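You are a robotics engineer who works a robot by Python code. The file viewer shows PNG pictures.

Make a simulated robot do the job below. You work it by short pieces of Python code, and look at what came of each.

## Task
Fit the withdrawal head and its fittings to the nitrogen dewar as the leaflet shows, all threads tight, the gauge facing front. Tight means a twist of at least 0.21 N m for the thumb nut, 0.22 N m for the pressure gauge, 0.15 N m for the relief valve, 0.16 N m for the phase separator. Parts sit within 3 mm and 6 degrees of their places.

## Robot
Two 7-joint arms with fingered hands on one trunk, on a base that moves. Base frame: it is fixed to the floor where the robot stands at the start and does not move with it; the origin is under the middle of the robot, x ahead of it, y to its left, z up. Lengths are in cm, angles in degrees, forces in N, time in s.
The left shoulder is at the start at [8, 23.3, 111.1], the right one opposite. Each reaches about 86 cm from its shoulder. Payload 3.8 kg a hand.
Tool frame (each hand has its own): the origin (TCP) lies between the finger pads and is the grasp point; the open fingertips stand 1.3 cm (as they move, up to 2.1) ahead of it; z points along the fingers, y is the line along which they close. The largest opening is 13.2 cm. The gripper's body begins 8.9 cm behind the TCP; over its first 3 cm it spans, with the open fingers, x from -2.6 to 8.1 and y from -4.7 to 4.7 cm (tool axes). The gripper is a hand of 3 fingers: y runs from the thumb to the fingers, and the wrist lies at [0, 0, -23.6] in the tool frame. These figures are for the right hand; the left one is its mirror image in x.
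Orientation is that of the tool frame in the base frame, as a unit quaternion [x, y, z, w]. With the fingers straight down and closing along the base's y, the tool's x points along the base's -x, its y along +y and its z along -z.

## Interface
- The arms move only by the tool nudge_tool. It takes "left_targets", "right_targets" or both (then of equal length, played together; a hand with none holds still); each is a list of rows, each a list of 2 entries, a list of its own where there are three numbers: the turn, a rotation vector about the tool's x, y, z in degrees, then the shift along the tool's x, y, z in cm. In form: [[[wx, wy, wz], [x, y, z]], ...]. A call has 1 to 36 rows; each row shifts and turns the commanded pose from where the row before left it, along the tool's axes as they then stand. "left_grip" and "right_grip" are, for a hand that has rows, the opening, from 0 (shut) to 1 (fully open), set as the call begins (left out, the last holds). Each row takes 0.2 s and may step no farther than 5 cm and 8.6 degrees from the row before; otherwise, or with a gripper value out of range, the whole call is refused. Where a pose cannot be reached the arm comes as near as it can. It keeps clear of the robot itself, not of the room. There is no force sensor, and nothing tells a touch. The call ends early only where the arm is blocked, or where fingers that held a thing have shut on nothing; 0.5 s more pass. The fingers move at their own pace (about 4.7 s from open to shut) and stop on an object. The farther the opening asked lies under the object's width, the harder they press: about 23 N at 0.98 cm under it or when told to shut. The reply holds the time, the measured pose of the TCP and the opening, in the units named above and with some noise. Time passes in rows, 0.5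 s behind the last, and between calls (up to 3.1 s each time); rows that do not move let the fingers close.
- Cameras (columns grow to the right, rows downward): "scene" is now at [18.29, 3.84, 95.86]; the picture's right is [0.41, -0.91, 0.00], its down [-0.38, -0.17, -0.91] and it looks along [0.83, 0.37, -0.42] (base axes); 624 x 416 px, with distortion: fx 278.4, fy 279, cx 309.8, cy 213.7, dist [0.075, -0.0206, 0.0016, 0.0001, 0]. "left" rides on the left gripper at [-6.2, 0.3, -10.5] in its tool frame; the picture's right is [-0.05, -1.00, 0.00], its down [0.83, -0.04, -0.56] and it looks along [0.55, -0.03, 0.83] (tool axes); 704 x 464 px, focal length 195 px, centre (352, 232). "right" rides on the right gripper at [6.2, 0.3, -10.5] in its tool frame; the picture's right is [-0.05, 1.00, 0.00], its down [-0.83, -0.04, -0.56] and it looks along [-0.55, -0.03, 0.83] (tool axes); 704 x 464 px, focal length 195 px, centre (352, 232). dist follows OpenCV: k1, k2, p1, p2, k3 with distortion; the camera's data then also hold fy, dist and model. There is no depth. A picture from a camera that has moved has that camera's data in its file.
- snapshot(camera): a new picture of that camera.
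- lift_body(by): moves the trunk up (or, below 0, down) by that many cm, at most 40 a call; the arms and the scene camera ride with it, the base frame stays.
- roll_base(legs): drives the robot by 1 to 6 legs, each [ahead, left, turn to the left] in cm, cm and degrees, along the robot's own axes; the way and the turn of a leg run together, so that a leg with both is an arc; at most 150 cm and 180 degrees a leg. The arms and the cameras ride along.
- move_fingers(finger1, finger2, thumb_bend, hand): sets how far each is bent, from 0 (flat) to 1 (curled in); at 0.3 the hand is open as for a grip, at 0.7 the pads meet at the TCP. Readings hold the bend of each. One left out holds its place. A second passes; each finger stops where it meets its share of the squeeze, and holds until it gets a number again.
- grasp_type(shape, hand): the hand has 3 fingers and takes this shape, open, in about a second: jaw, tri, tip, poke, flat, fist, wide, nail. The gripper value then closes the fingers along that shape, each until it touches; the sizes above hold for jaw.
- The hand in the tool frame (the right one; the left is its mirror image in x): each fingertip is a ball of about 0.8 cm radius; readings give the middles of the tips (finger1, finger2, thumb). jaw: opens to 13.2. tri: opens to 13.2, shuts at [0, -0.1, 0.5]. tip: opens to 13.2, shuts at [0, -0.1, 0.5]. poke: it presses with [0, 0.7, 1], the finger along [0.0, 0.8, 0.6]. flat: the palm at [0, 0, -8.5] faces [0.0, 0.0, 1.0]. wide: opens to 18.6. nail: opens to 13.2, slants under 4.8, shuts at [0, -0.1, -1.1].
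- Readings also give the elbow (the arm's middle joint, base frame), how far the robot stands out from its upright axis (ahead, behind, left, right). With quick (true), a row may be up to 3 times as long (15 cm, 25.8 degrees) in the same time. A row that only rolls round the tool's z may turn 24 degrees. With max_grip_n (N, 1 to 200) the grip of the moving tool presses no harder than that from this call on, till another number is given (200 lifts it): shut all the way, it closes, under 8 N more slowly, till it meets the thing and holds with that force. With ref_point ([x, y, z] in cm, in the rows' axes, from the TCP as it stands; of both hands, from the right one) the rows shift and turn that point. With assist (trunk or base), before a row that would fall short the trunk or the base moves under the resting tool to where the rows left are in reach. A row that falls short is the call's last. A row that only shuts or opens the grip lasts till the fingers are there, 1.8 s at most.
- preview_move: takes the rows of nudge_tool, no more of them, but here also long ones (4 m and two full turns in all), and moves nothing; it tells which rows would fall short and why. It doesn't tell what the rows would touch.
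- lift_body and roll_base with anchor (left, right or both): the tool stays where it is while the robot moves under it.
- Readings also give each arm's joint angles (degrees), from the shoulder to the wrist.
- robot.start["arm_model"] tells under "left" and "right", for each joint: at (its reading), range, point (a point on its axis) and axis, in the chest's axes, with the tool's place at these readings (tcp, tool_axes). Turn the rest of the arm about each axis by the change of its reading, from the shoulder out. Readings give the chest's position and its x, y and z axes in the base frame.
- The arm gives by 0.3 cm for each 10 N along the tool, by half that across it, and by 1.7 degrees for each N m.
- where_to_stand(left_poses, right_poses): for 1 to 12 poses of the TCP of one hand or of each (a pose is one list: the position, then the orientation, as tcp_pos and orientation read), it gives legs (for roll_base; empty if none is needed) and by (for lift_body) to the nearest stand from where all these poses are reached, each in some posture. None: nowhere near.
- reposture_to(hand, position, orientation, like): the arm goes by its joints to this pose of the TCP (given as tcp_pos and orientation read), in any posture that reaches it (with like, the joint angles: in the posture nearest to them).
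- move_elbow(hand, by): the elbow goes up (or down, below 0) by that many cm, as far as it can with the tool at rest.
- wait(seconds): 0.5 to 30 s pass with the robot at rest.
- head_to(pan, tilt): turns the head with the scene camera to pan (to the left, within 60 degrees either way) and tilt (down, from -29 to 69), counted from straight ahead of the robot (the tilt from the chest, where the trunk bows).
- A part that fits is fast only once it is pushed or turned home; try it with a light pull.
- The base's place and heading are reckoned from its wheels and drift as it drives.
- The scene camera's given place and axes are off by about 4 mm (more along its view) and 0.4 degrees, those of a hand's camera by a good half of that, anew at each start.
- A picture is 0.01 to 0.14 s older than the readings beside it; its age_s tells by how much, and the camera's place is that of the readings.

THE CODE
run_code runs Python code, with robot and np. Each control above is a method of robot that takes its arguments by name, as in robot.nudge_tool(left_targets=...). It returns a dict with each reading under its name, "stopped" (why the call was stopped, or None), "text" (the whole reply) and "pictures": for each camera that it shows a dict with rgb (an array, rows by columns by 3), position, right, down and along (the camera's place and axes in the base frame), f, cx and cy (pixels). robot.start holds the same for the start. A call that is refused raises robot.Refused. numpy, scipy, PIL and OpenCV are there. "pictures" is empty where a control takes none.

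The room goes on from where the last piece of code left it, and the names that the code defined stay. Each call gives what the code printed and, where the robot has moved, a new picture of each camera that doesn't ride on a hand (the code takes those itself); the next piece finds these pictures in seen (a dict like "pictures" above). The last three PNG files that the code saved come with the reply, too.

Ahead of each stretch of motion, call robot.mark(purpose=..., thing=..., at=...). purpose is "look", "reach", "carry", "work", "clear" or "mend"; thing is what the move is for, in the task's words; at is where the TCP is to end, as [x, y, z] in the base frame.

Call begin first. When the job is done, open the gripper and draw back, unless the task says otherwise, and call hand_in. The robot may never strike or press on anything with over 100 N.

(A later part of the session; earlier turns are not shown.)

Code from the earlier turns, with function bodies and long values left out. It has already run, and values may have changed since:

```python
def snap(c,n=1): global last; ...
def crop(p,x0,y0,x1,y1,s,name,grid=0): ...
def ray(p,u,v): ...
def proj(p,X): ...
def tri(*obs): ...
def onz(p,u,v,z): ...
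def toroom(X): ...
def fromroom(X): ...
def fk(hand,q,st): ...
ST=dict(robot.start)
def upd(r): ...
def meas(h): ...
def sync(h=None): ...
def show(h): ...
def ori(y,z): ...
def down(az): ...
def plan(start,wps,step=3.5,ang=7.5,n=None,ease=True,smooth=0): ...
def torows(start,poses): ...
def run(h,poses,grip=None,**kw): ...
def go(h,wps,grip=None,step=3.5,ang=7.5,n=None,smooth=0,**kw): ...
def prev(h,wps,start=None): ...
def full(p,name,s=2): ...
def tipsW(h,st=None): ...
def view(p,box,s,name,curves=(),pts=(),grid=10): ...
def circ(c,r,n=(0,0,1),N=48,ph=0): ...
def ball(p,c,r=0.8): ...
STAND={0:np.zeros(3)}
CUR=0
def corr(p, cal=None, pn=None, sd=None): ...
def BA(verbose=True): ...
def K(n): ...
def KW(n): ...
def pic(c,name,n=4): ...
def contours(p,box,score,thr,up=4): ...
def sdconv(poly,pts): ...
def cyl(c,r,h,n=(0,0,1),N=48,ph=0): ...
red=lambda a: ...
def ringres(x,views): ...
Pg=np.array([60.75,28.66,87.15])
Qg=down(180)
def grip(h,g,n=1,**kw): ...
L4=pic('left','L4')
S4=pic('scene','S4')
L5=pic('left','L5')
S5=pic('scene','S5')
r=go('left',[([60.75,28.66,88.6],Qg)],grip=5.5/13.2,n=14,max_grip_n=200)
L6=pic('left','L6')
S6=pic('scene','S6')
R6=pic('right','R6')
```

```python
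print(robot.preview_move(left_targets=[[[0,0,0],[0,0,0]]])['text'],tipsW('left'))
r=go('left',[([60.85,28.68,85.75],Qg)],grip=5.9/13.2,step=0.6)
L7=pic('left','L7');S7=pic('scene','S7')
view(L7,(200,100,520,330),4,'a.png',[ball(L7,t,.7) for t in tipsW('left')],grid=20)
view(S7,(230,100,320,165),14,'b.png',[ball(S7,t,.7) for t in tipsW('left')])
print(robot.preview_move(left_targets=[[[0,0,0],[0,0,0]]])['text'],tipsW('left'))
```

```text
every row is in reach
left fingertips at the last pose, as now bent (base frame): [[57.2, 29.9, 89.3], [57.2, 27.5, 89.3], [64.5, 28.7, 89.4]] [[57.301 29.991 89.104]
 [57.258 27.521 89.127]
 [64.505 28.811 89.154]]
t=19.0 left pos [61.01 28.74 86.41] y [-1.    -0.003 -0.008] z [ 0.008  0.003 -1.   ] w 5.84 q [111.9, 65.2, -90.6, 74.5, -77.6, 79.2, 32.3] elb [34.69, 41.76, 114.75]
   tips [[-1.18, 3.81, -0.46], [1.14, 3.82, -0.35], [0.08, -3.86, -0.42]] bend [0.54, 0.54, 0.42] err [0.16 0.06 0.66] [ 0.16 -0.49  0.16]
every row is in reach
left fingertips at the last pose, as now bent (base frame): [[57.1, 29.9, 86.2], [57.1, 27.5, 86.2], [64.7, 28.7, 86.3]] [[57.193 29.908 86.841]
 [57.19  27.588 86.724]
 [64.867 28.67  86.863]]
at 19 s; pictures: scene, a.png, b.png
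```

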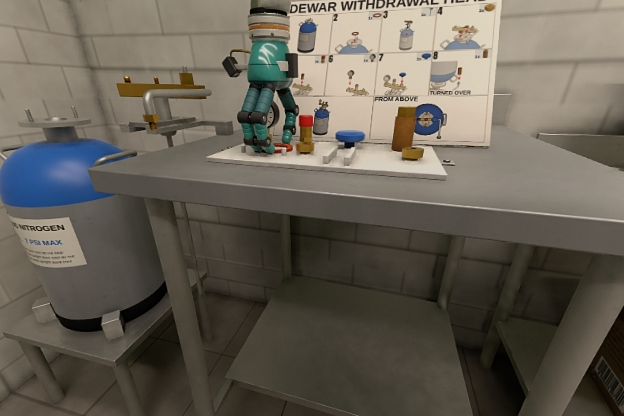

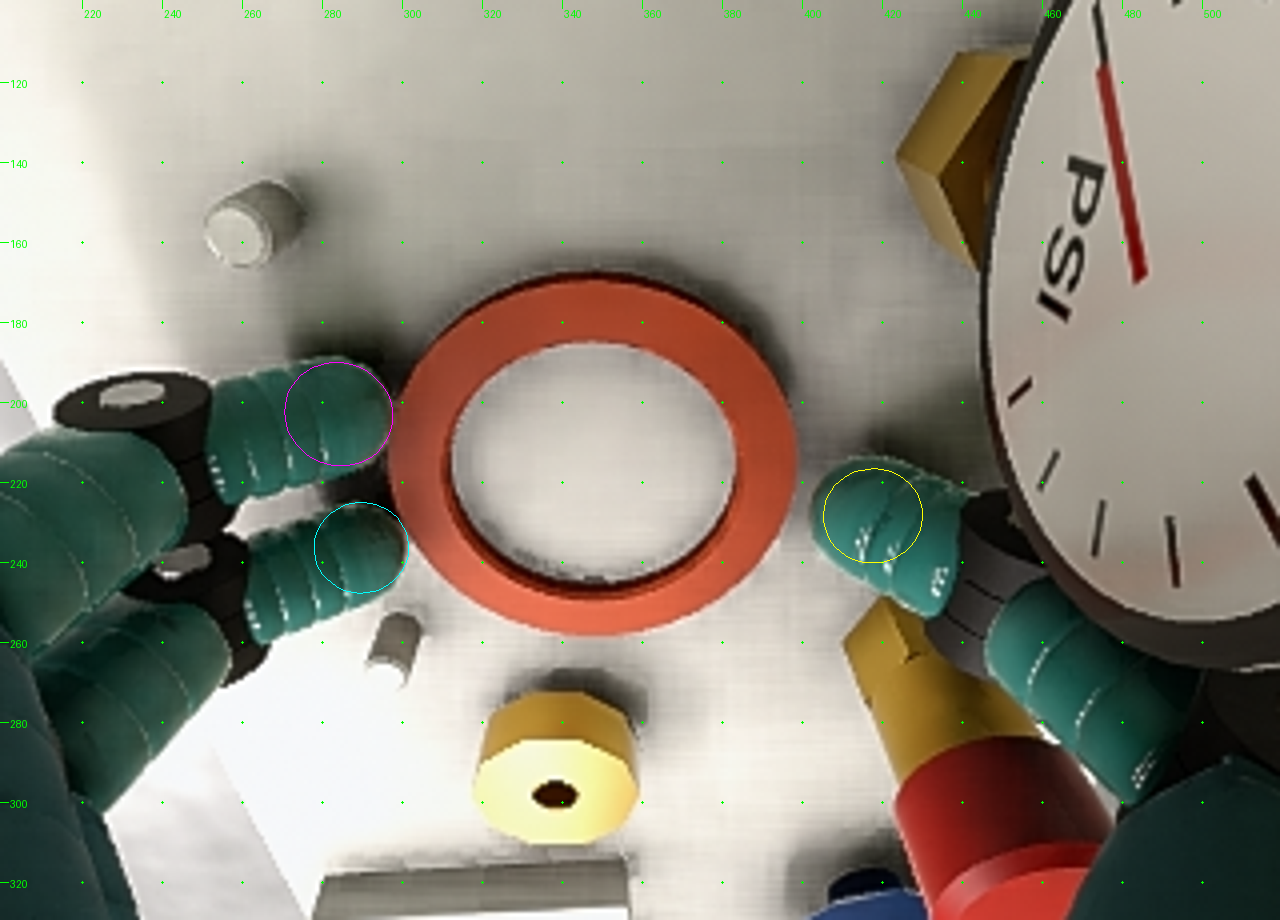

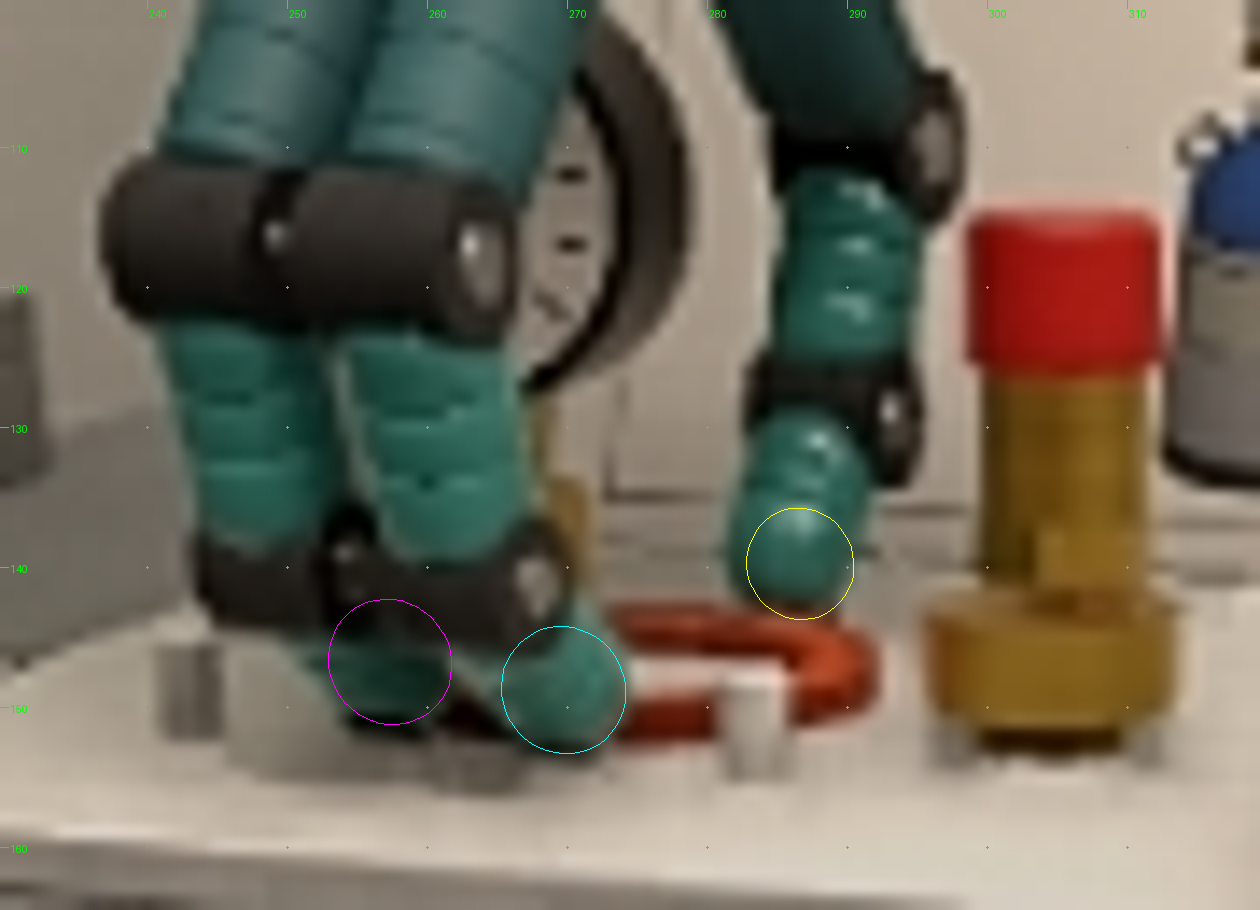

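```python
r=go('left',[([60.85,28.68,85.85],Qg)],grip=0,n=8,max_grip_n=5)
L8=pic('left','L8');S8=pic('scene','S8')
view(L8,(200,100,520,330),4,'a.png',[ball(L8,t,.7) for t in tipsW('left')],grid=20)
view(S8,(230,100,320,165),14,'b.png',[ball(S8,t,.7) for t in tipsW('left')])
print(tipsW('left'))
```

```text
t=21.1 left pos [60.97 28.72 86.15] y [-1.     0.    -0.011] z [ 0.011  0.003 -1.   ] w 4.99 q [111.7, 65.3, -90.6, 75.1, -77.9, 78.7, 32.7] elb [34.45, 41.74, 114.83]
   tips [[-1.24, 3.16, -0.97], [1.12, 3.21, -0.97], [0.02, -3.44, -0.75]] bend [0.59, 0.59, 0.43] err [0.12 0.04 0.3 ] [ 0.16 -0.65  0.  ]
[[57.799 29.957 87.088]
 [57.749 27.597 87.08 ]
 [64.401 28.698 86.939]]
at 21 s; pictures: scene, a.png, b.png
```

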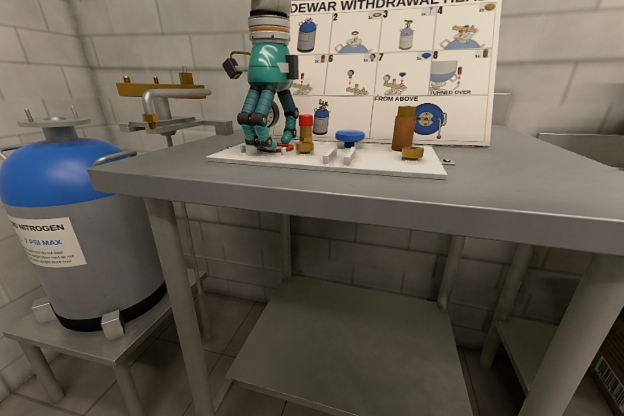

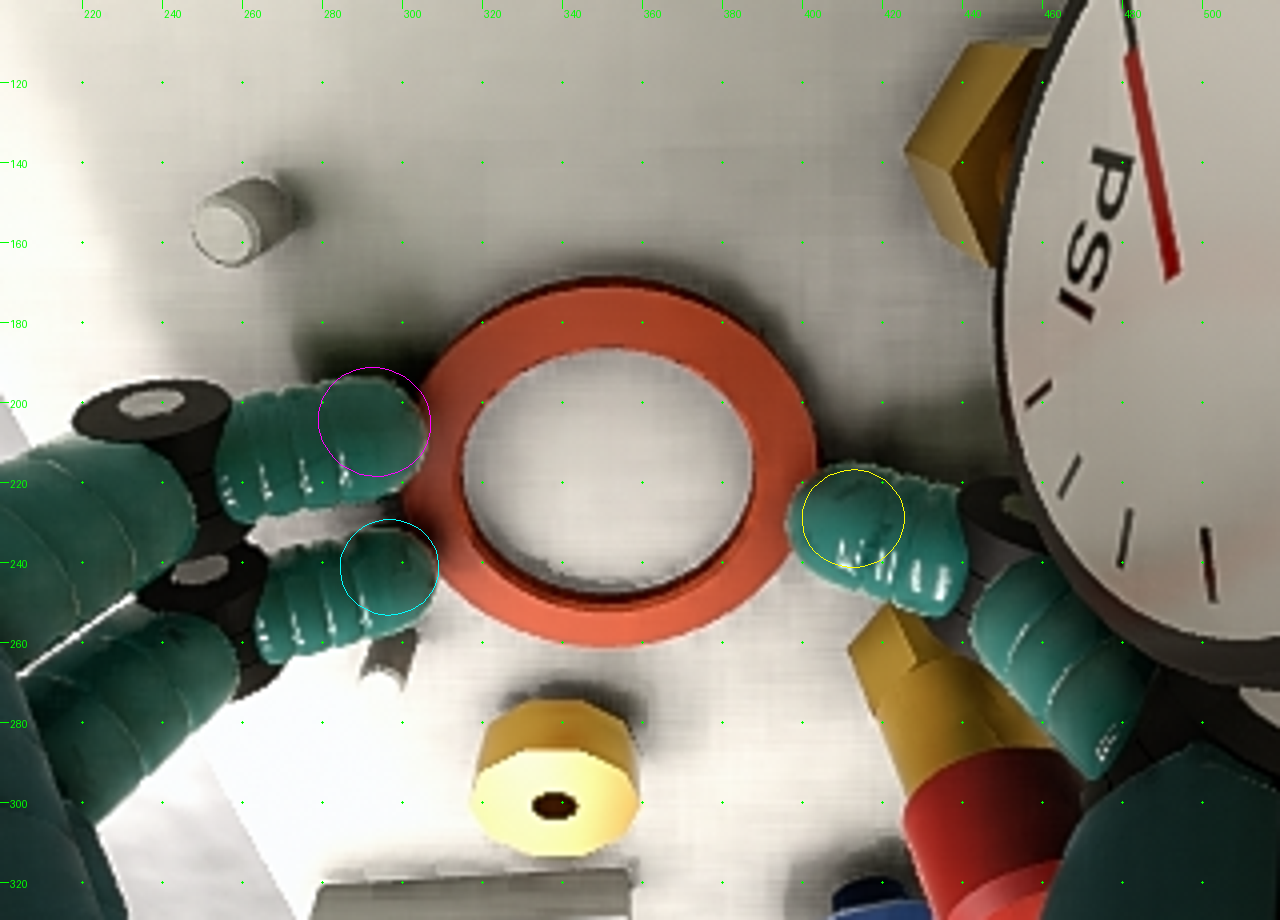

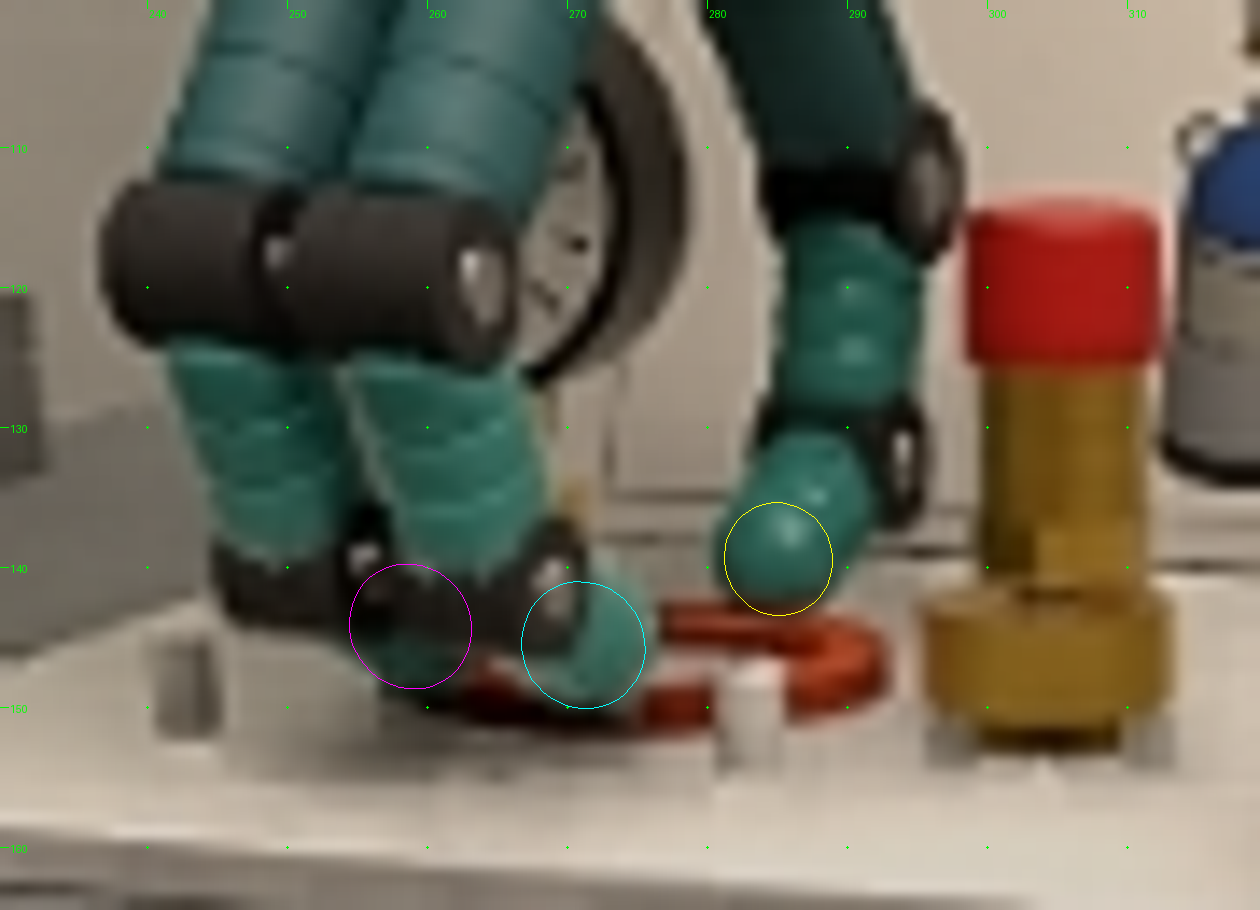

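```python
robot.mark(purpose='carry',thing='gasket',at=[60.85,28.68,88])
r=go('left',[([60.9,28.68,87.8],Qg)],step=0.5)
L9=pic('left','L9',2);S9=pic('scene','S9')
view(L9,(200,100,520,330),4,'a.png',[ball(L9,t,.7) for t in tipsW('left')],grid=20)
view(S9,(230,100,320,165),14,'b.png',[ball(S9,t,.7) for t in tipsW('left')])
print(tipsW('left'))
```

```text
t=22.4 left pos [60.83 28.75 87.71] y [-1.    -0.003 -0.003] z [ 0.003  0.003 -1.   ] w 4.93 q [113.2, 65.7, -90.0, 75.0, -77.2, 81.0, 32.6] elb [34.15, 42.14, 115.29]
   tips [[-1.21, 3.22, -1.16], [1.22, 3.11, -0.99], [0.05, -3.53, -0.93]] bend [0.59, 0.59, 0.42] err [-0.07  0.07 -0.09] [ 0.16 -0.16  0.16]
[[57.603 29.948 88.864]
 [57.721 27.518 88.688]
 [64.357 28.707 88.65 ]]
at 22 s; pictures: scene, a.png, b.png
```

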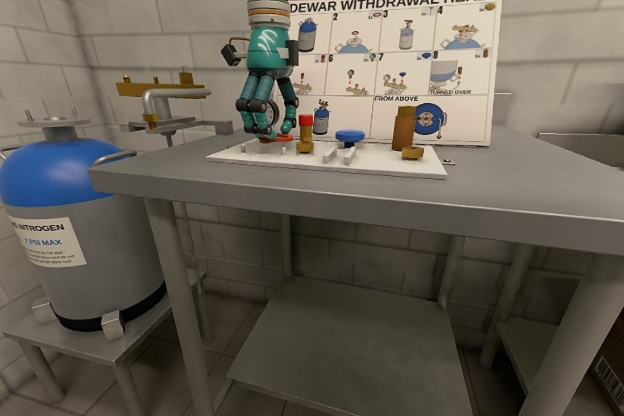

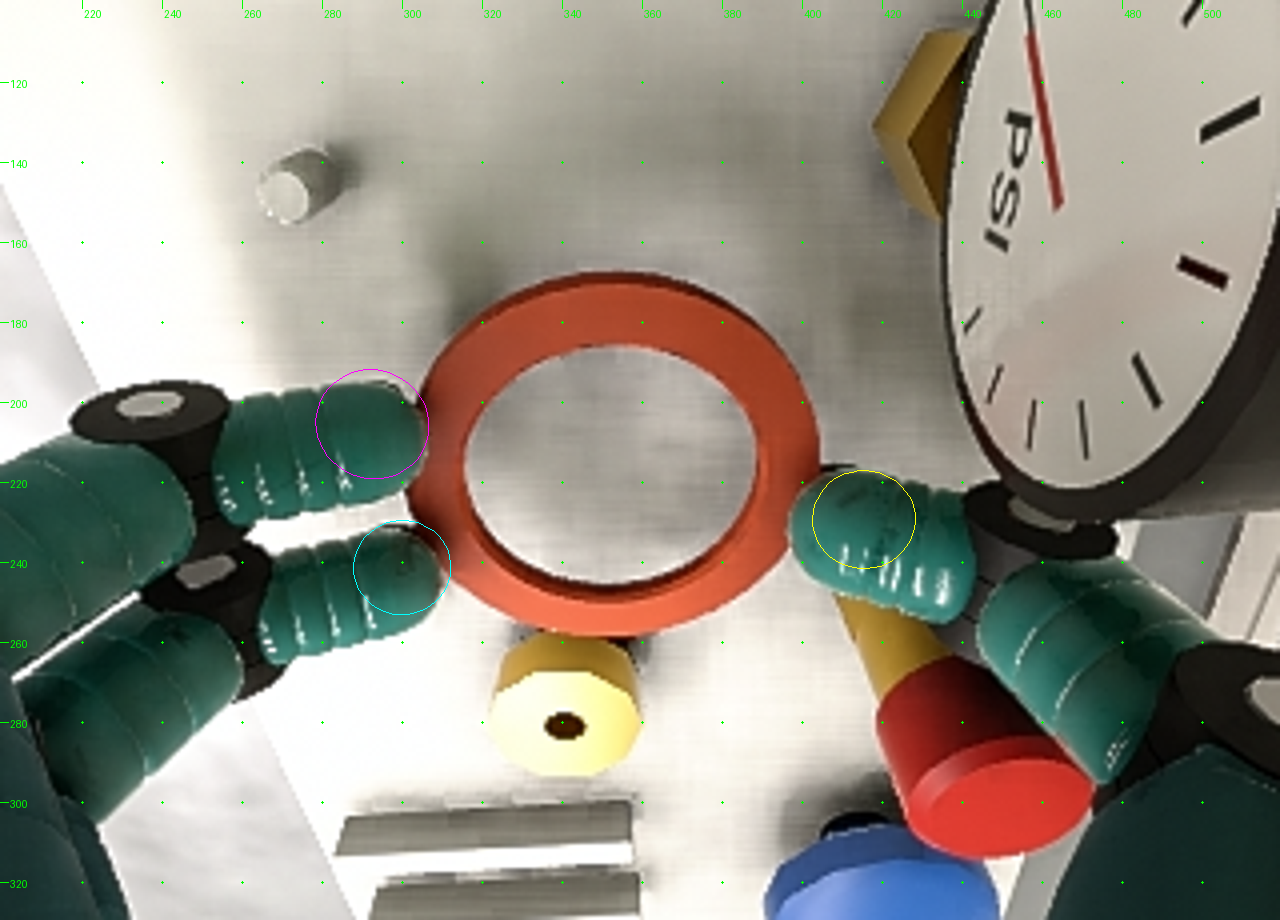

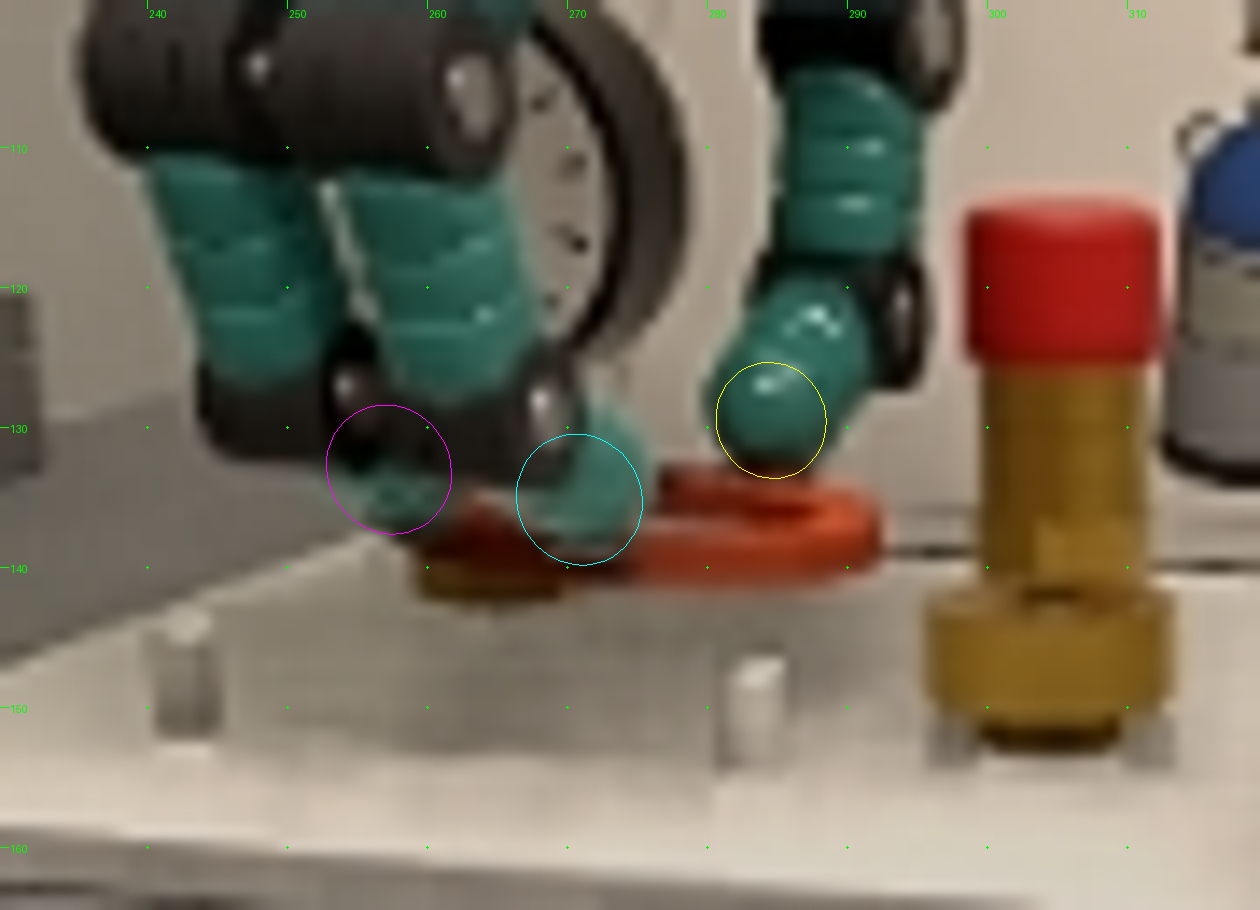

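```python
robot.mark(purpose='carry',thing='gasket',at=[60.9,92,88])
r=go('left',[([60.7,28.68,91],Qg),([58.5,28.68,95.5],Qg)],step=1.0)
L10=pic('left','L10',2)
if not r['stopped']:
    r=upd(robot.lift_body(by=8.6));print(r['text'])
    L11=pic('left','L11');S11=pic('scene','S11',8);R11=pic('right','R11')
    full(L11,'a.png');full(S11,'b.png');full(R11,'c.png');print(S11['position'],S11['along'])
```

```text
t=24.8 left pos [58.59 28.62 95.48] y [-1.    -0.003 -0.003] z [ 0.003  0.003 -1.   ] w 4.93 q [119.7, 70.7, -87.2, 80.3, -75.0, 89.3, 35.1] elb [32.06, 43.54, 118.34]
   tips [[-1.21, 3.22, -1.16], [1.22, 3.11, -0.99], [0.05, -3.53, -0.93]] bend [0.59, 0.59, 0.42] err [ 0.09 -0.06 -0.02] [ 0.16 -0.16  0.16]
t: 26.4
left_tcp_pos: [58.67, 28.67, 103.73]
left_orientation: [0.708, -0.707, -0.001, 0.0]
left_gripper_width: 4.93
left_shape: nail
left_bend: [0.59, 0.59, 0.42]
left_fingertips: [[-1.21, 3.22, -1.16], [1.22, 3.11, -0.99], [0.05, -3.53, -0.93]]
left_joint angles: [95.5, 54.3, -74.6, 59.7, -82.9, 94.8, 26.1]
left_elbow: [30.71, 38.92, 124.31]
right_tcp_pos: [43.93, -2.35, 110.97]
right_orientation: [0.0, 1.0, -0.001, -0.003]
right_gripper_width: 13.2
right_shape: jaw
right_bend: [0.3, 0.3, 0.3]
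right_fingertips: [[1.22, 7.45, 0.48], [-1.17, 7.43, 0.51], [0.04, -7.48, 0.37]]
right_joint angles: [95.1, 31.4, -48.0, 87.6, 91.2, -115.1, -13.8]
right_elbow: [34.62, -27.87, 122.27]
trunk travel left (down, up): [-48.0, 0.1]
robot x, y, heading: [0.42, 0.04, -0.0]
stands out: [66.4, 28.0, 45.7, 34.9]
chest position: [-1.62, 0.04, 118.29]
chest axes: [[0.9918, 0.0, -0.128], [0.0, 1.0, 0.0], [0.128, 0.0, 0.9918]]
head pan, tilt: [24.2, 24.8]
[ 20.036   3.51  107.382] [ 0.831  0.37  -0.416]
at 26 s; pictures: scene, a.png, b.png, c.png
```

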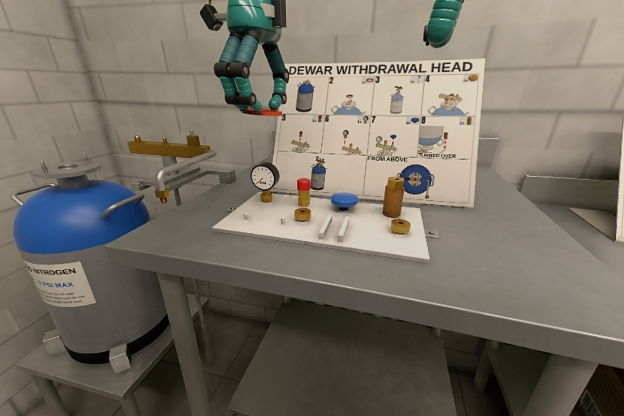

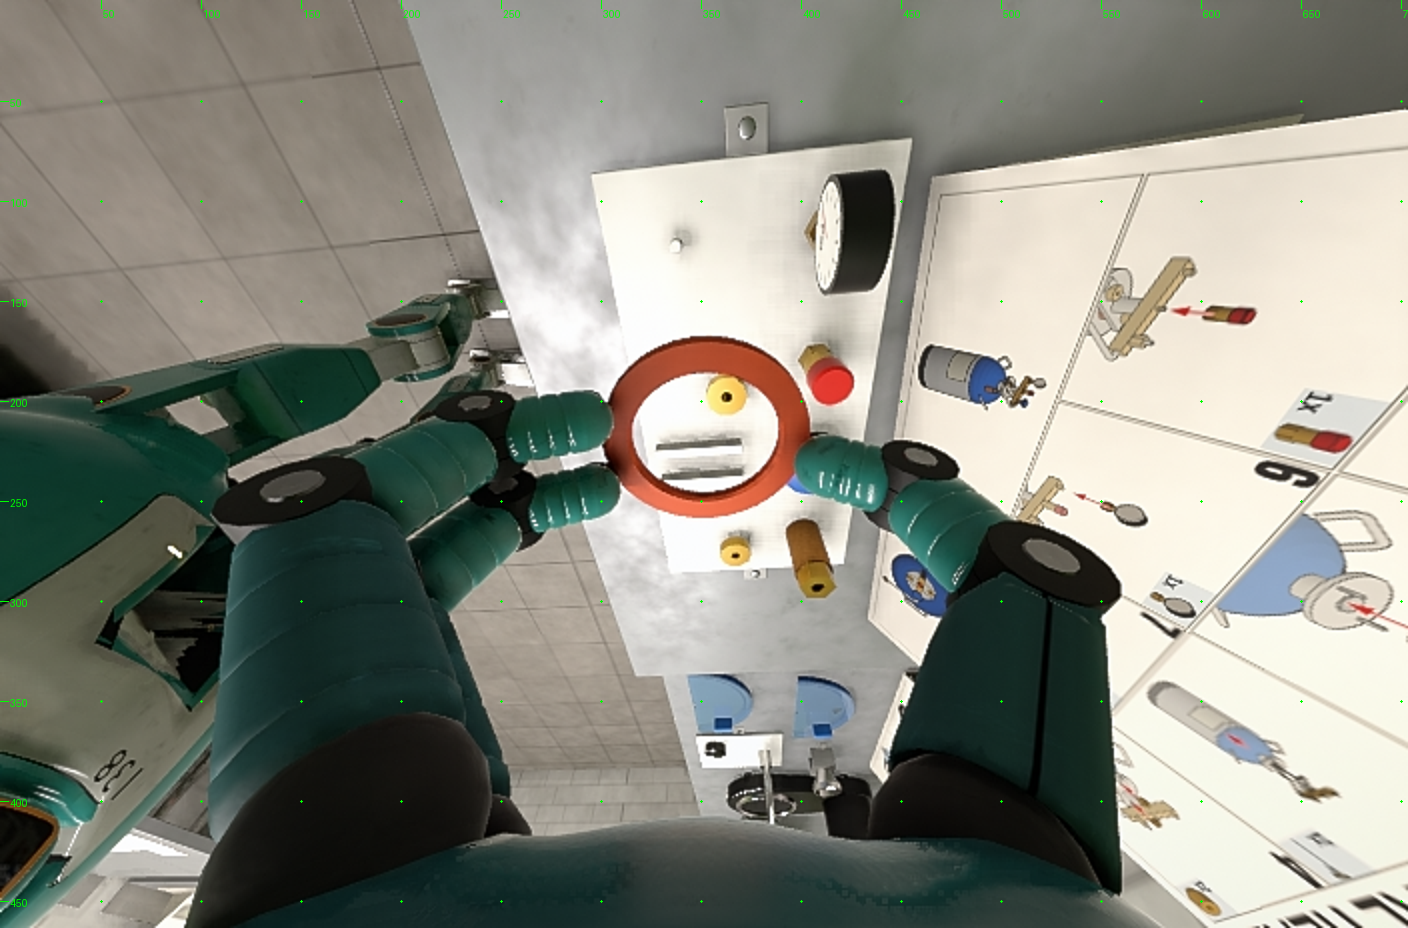

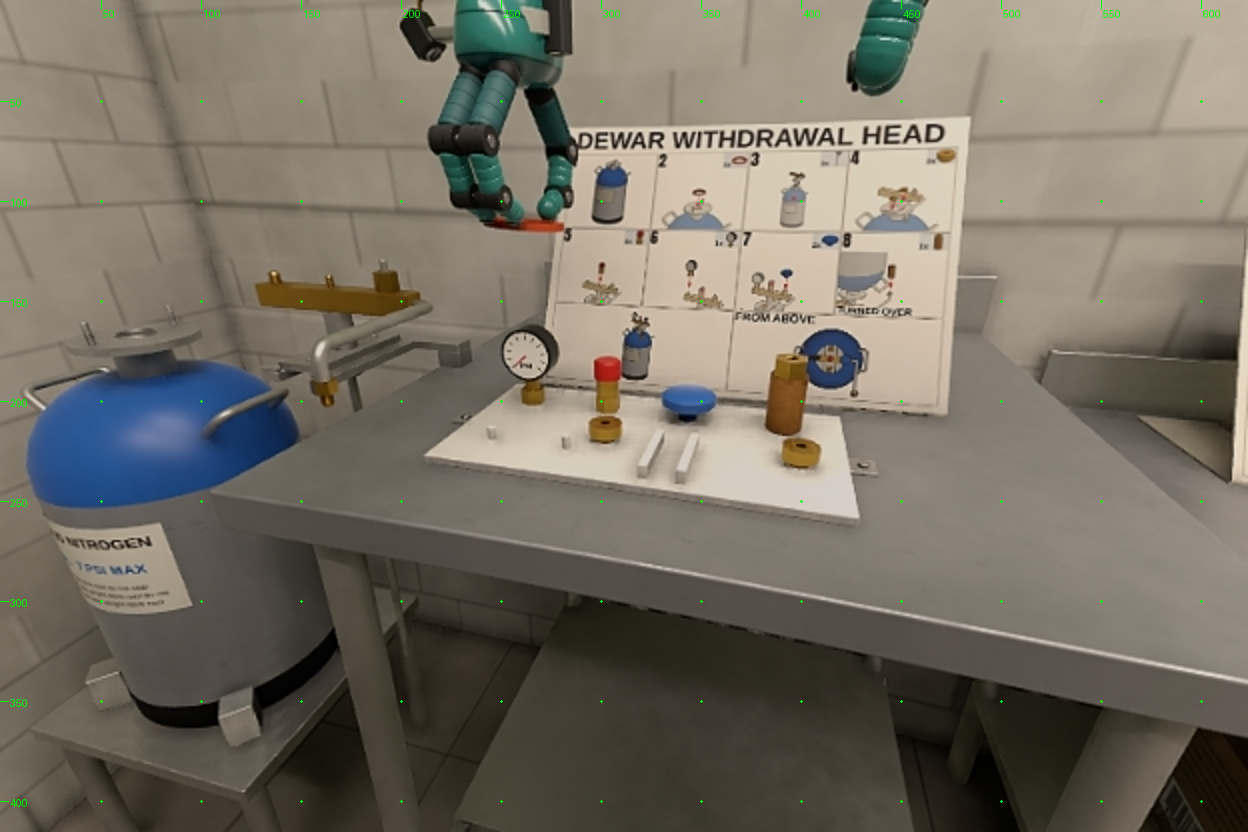

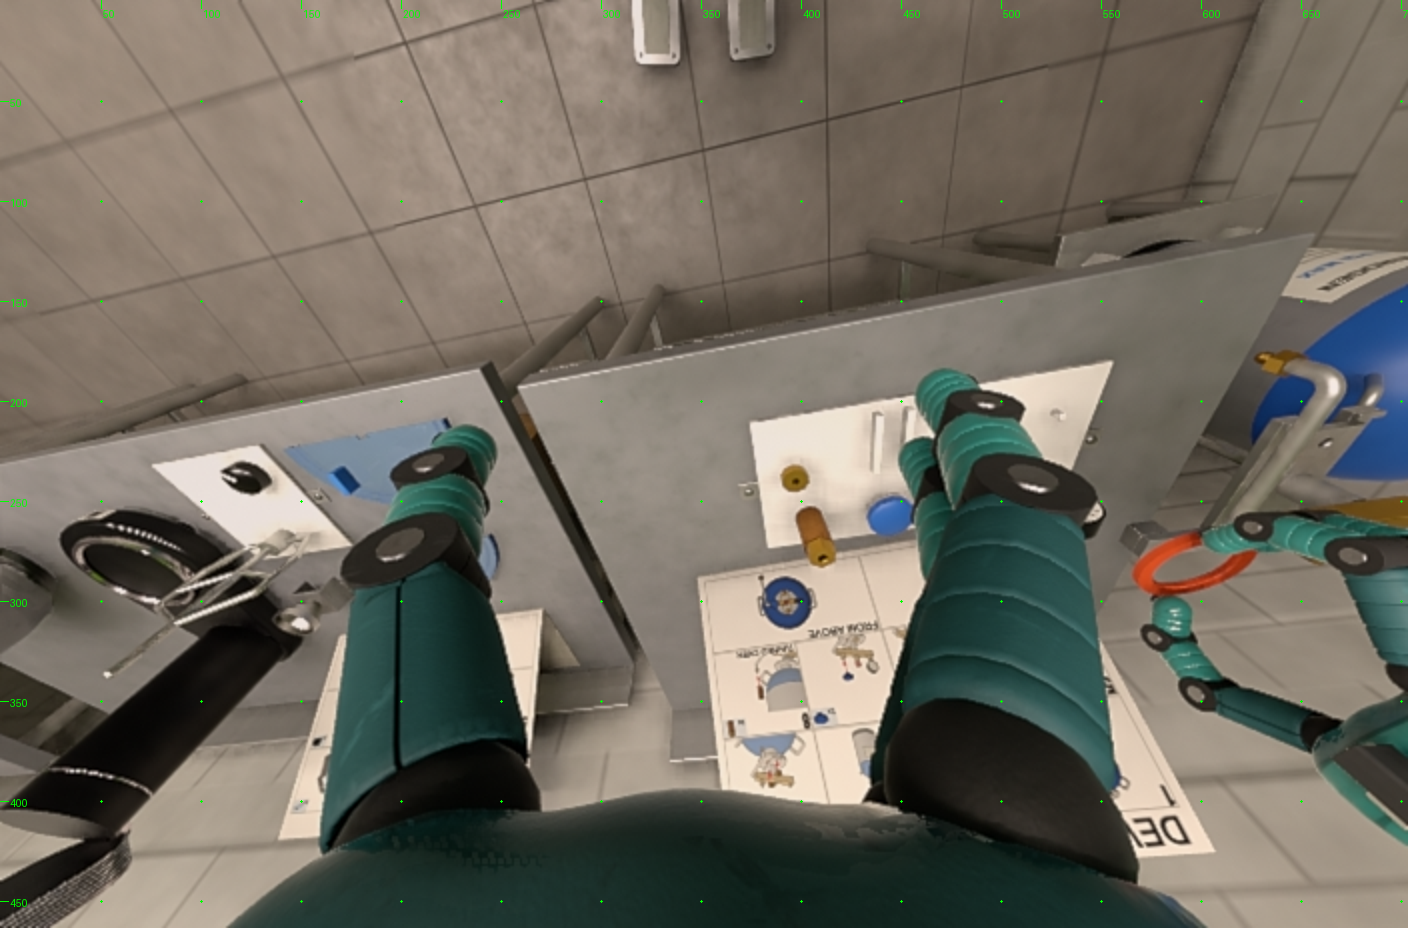

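```python
TH=np.radians(7.9)
def base(): return np.array(ST['robot x, y, heading'],float)
def roll(legs,**kw):
    global CUR
    r=upd(robot.roll_base(legs=legs,**kw));STAND[CUR+1]=STAND.get(CUR,np.zeros(3)).copy();CUR+=1;sync();print(r['text']);return r
r=roll([[12.4,54.0,7.9]])
L12=pic('left','L12');S12=pic('scene','S12',8);R12=pic('right','R12')
full(L12,'a.png');full(S12,'b.png');full(R12,'c.png');print(S12['position'],S12['along'])
```

```text
t: 31.7
left_tcp_pos: [62.45, 90.27, 104.13]
left_orientation: [0.757, -0.653, 0.0, -0.002]
left_gripper_width: 4.93
left_shape: nail
left_bend: [0.59, 0.59, 0.42]
left_fingertips: [[-1.21, 3.22, -1.16], [1.22, 3.11, -0.99], [0.05, -3.53, -0.93]]
left_joint angles: [95.7, 54.4, -74.5, 60.0, -82.9, 94.9, 26.3]
left_elbow: [33.41, 96.58, 124.75]
right_tcp_pos: [52.52, 57.58, 111.4]
right_orientation: [-0.073, 0.997, 0.0, 0.0]
right_gripper_width: 13.2
right_shape: jaw
right_bend: [0.3, 0.3, 0.3]
right_fingertips: [[1.22, 7.45, 0.48], [-1.17, 7.43, 0.51], [0.04, -7.48, 0.37]]
right_joint angles: [95.4, 31.5, -48.0, 87.6, 91.2, -115.1, -13.8]
right_elbow: [47.19, 31.13, 122.48]
trunk travel left (down, up): [-48.1, 0.1]
robot x, y, heading: [8.51, 53.34, 8.2]
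stands out: [66.2, 28.0, 45.7, 34.9]
chest position: [7.18, 53.41, 118.28]
chest axes: [[0.9818, 0.1425, -0.1257], [-0.1436, 0.9896, 0.0004], [0.1245, 0.0177, 0.9921]]
head pan, tilt: [24.2, 24.8]
[ 27.995  59.869 107.443] [ 0.77   0.485 -0.415]
at 32 s; pictures: scene, a.png, b.png, c.png
```

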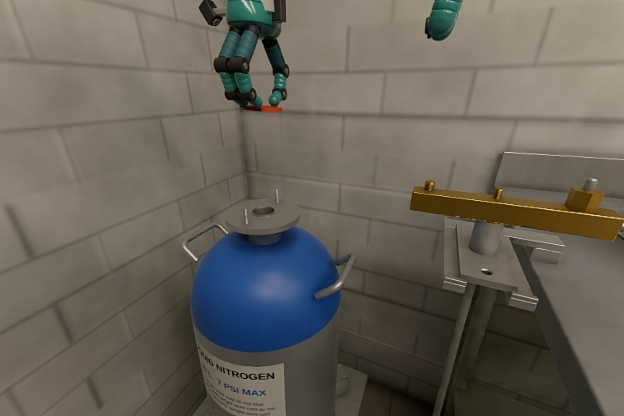

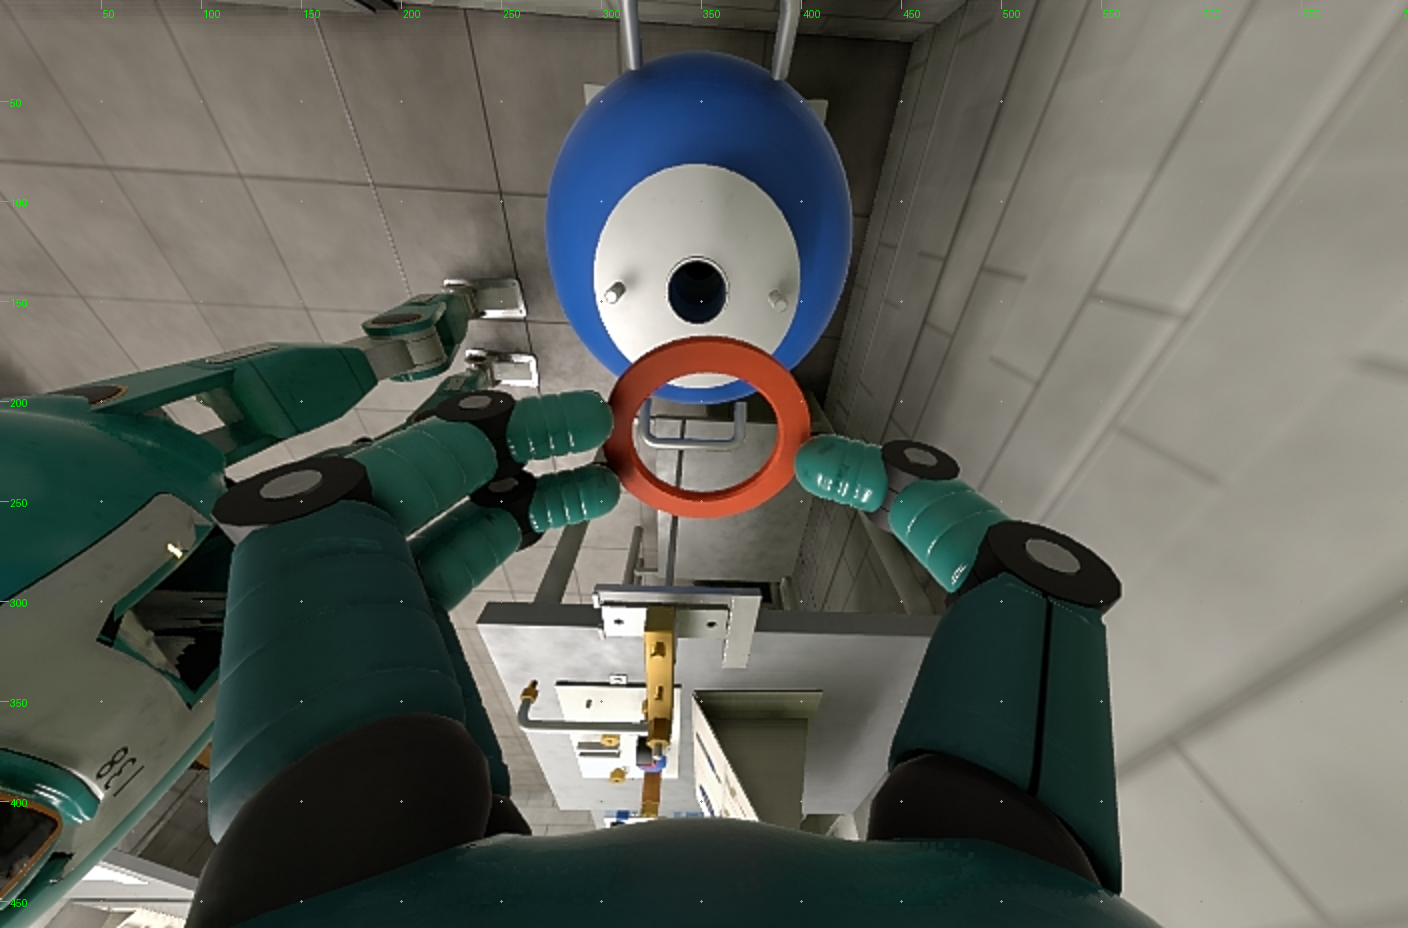

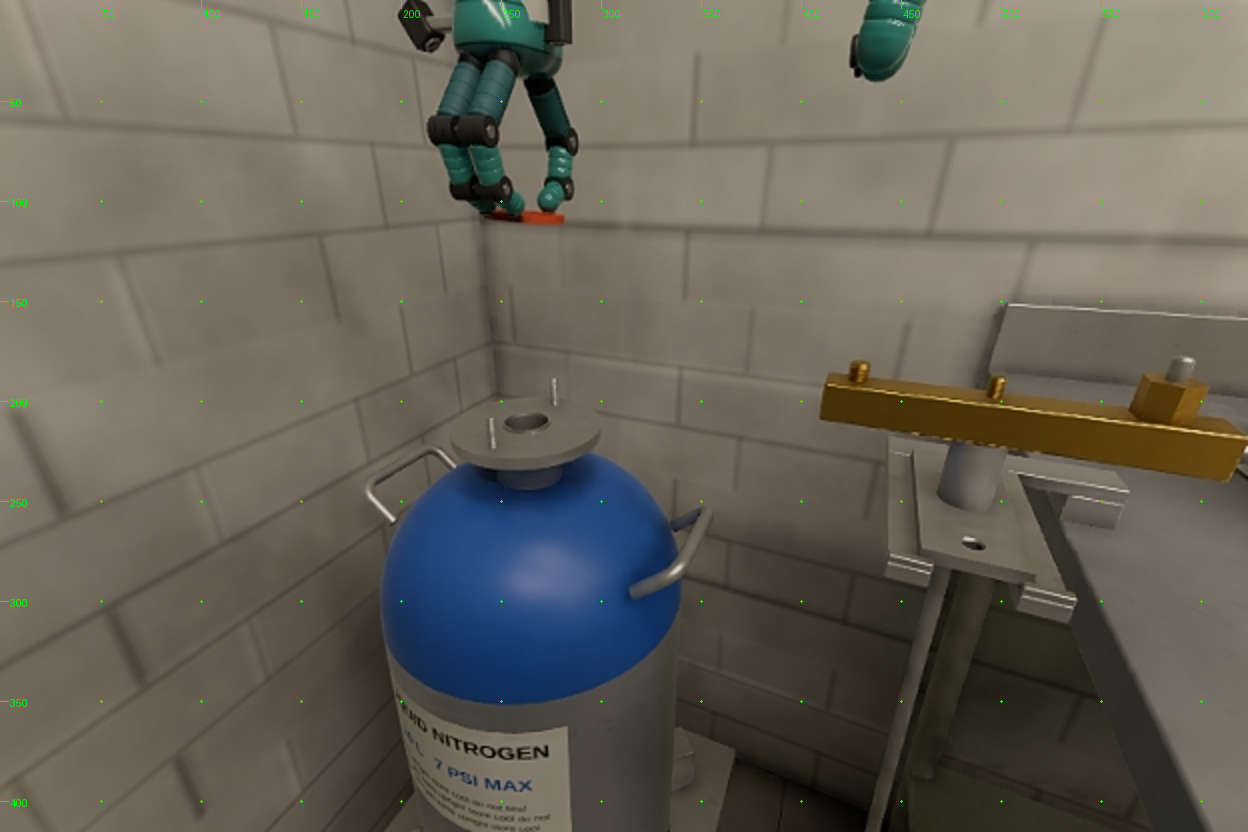

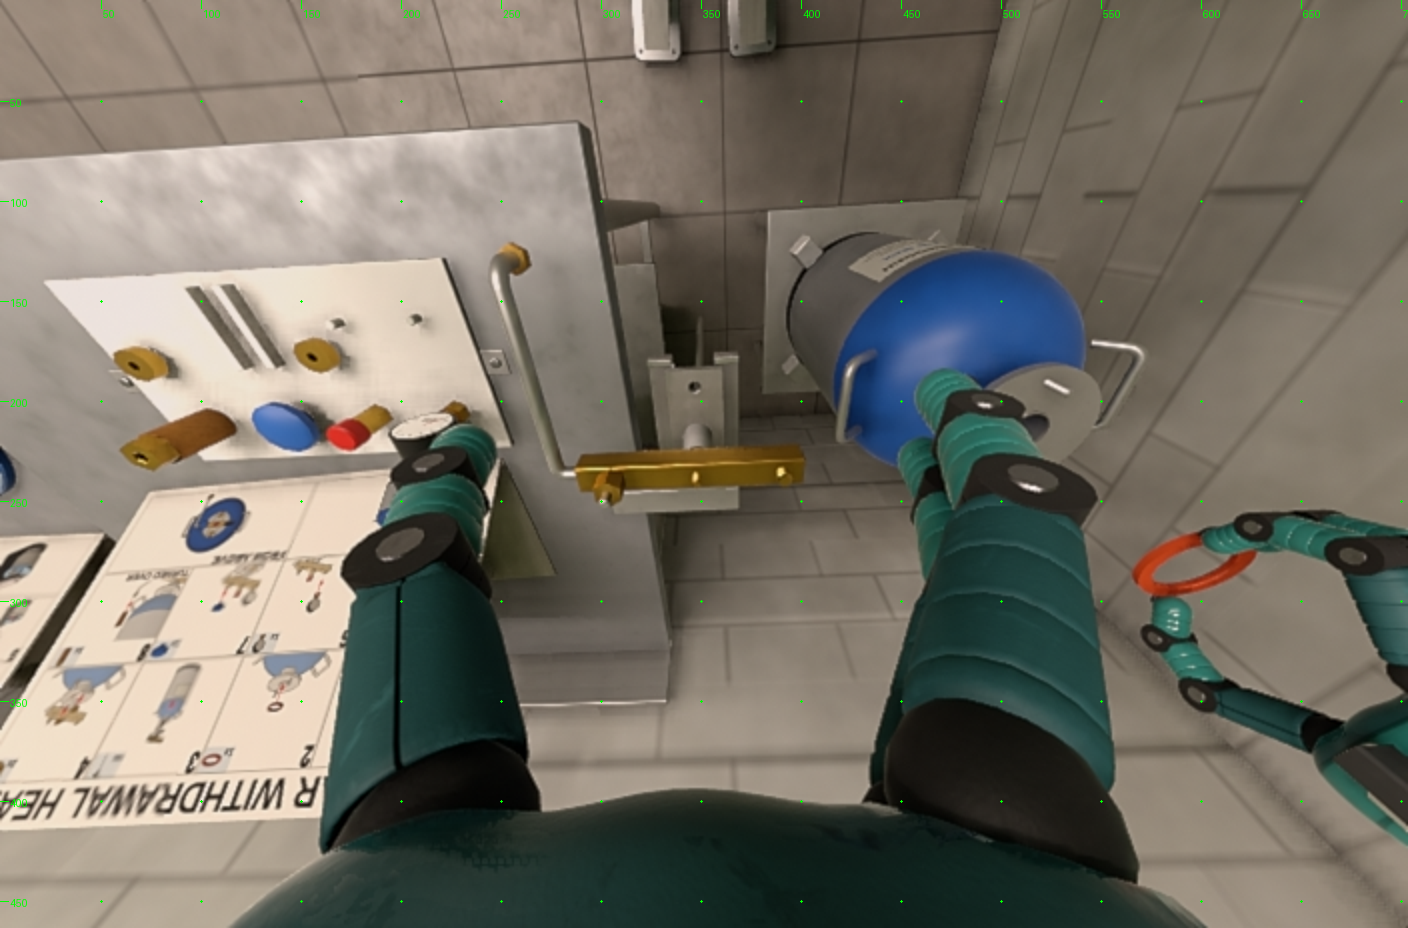

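```python
view(L12,(285,70,415,200),9,'a.png')
view(S12,(215,175,315,255),12,'b.png')
view(S12,(400,165,624,320),6.5,'c.png')
```

```text
at 32 s; pictures: a.png, b.png, c.png
```

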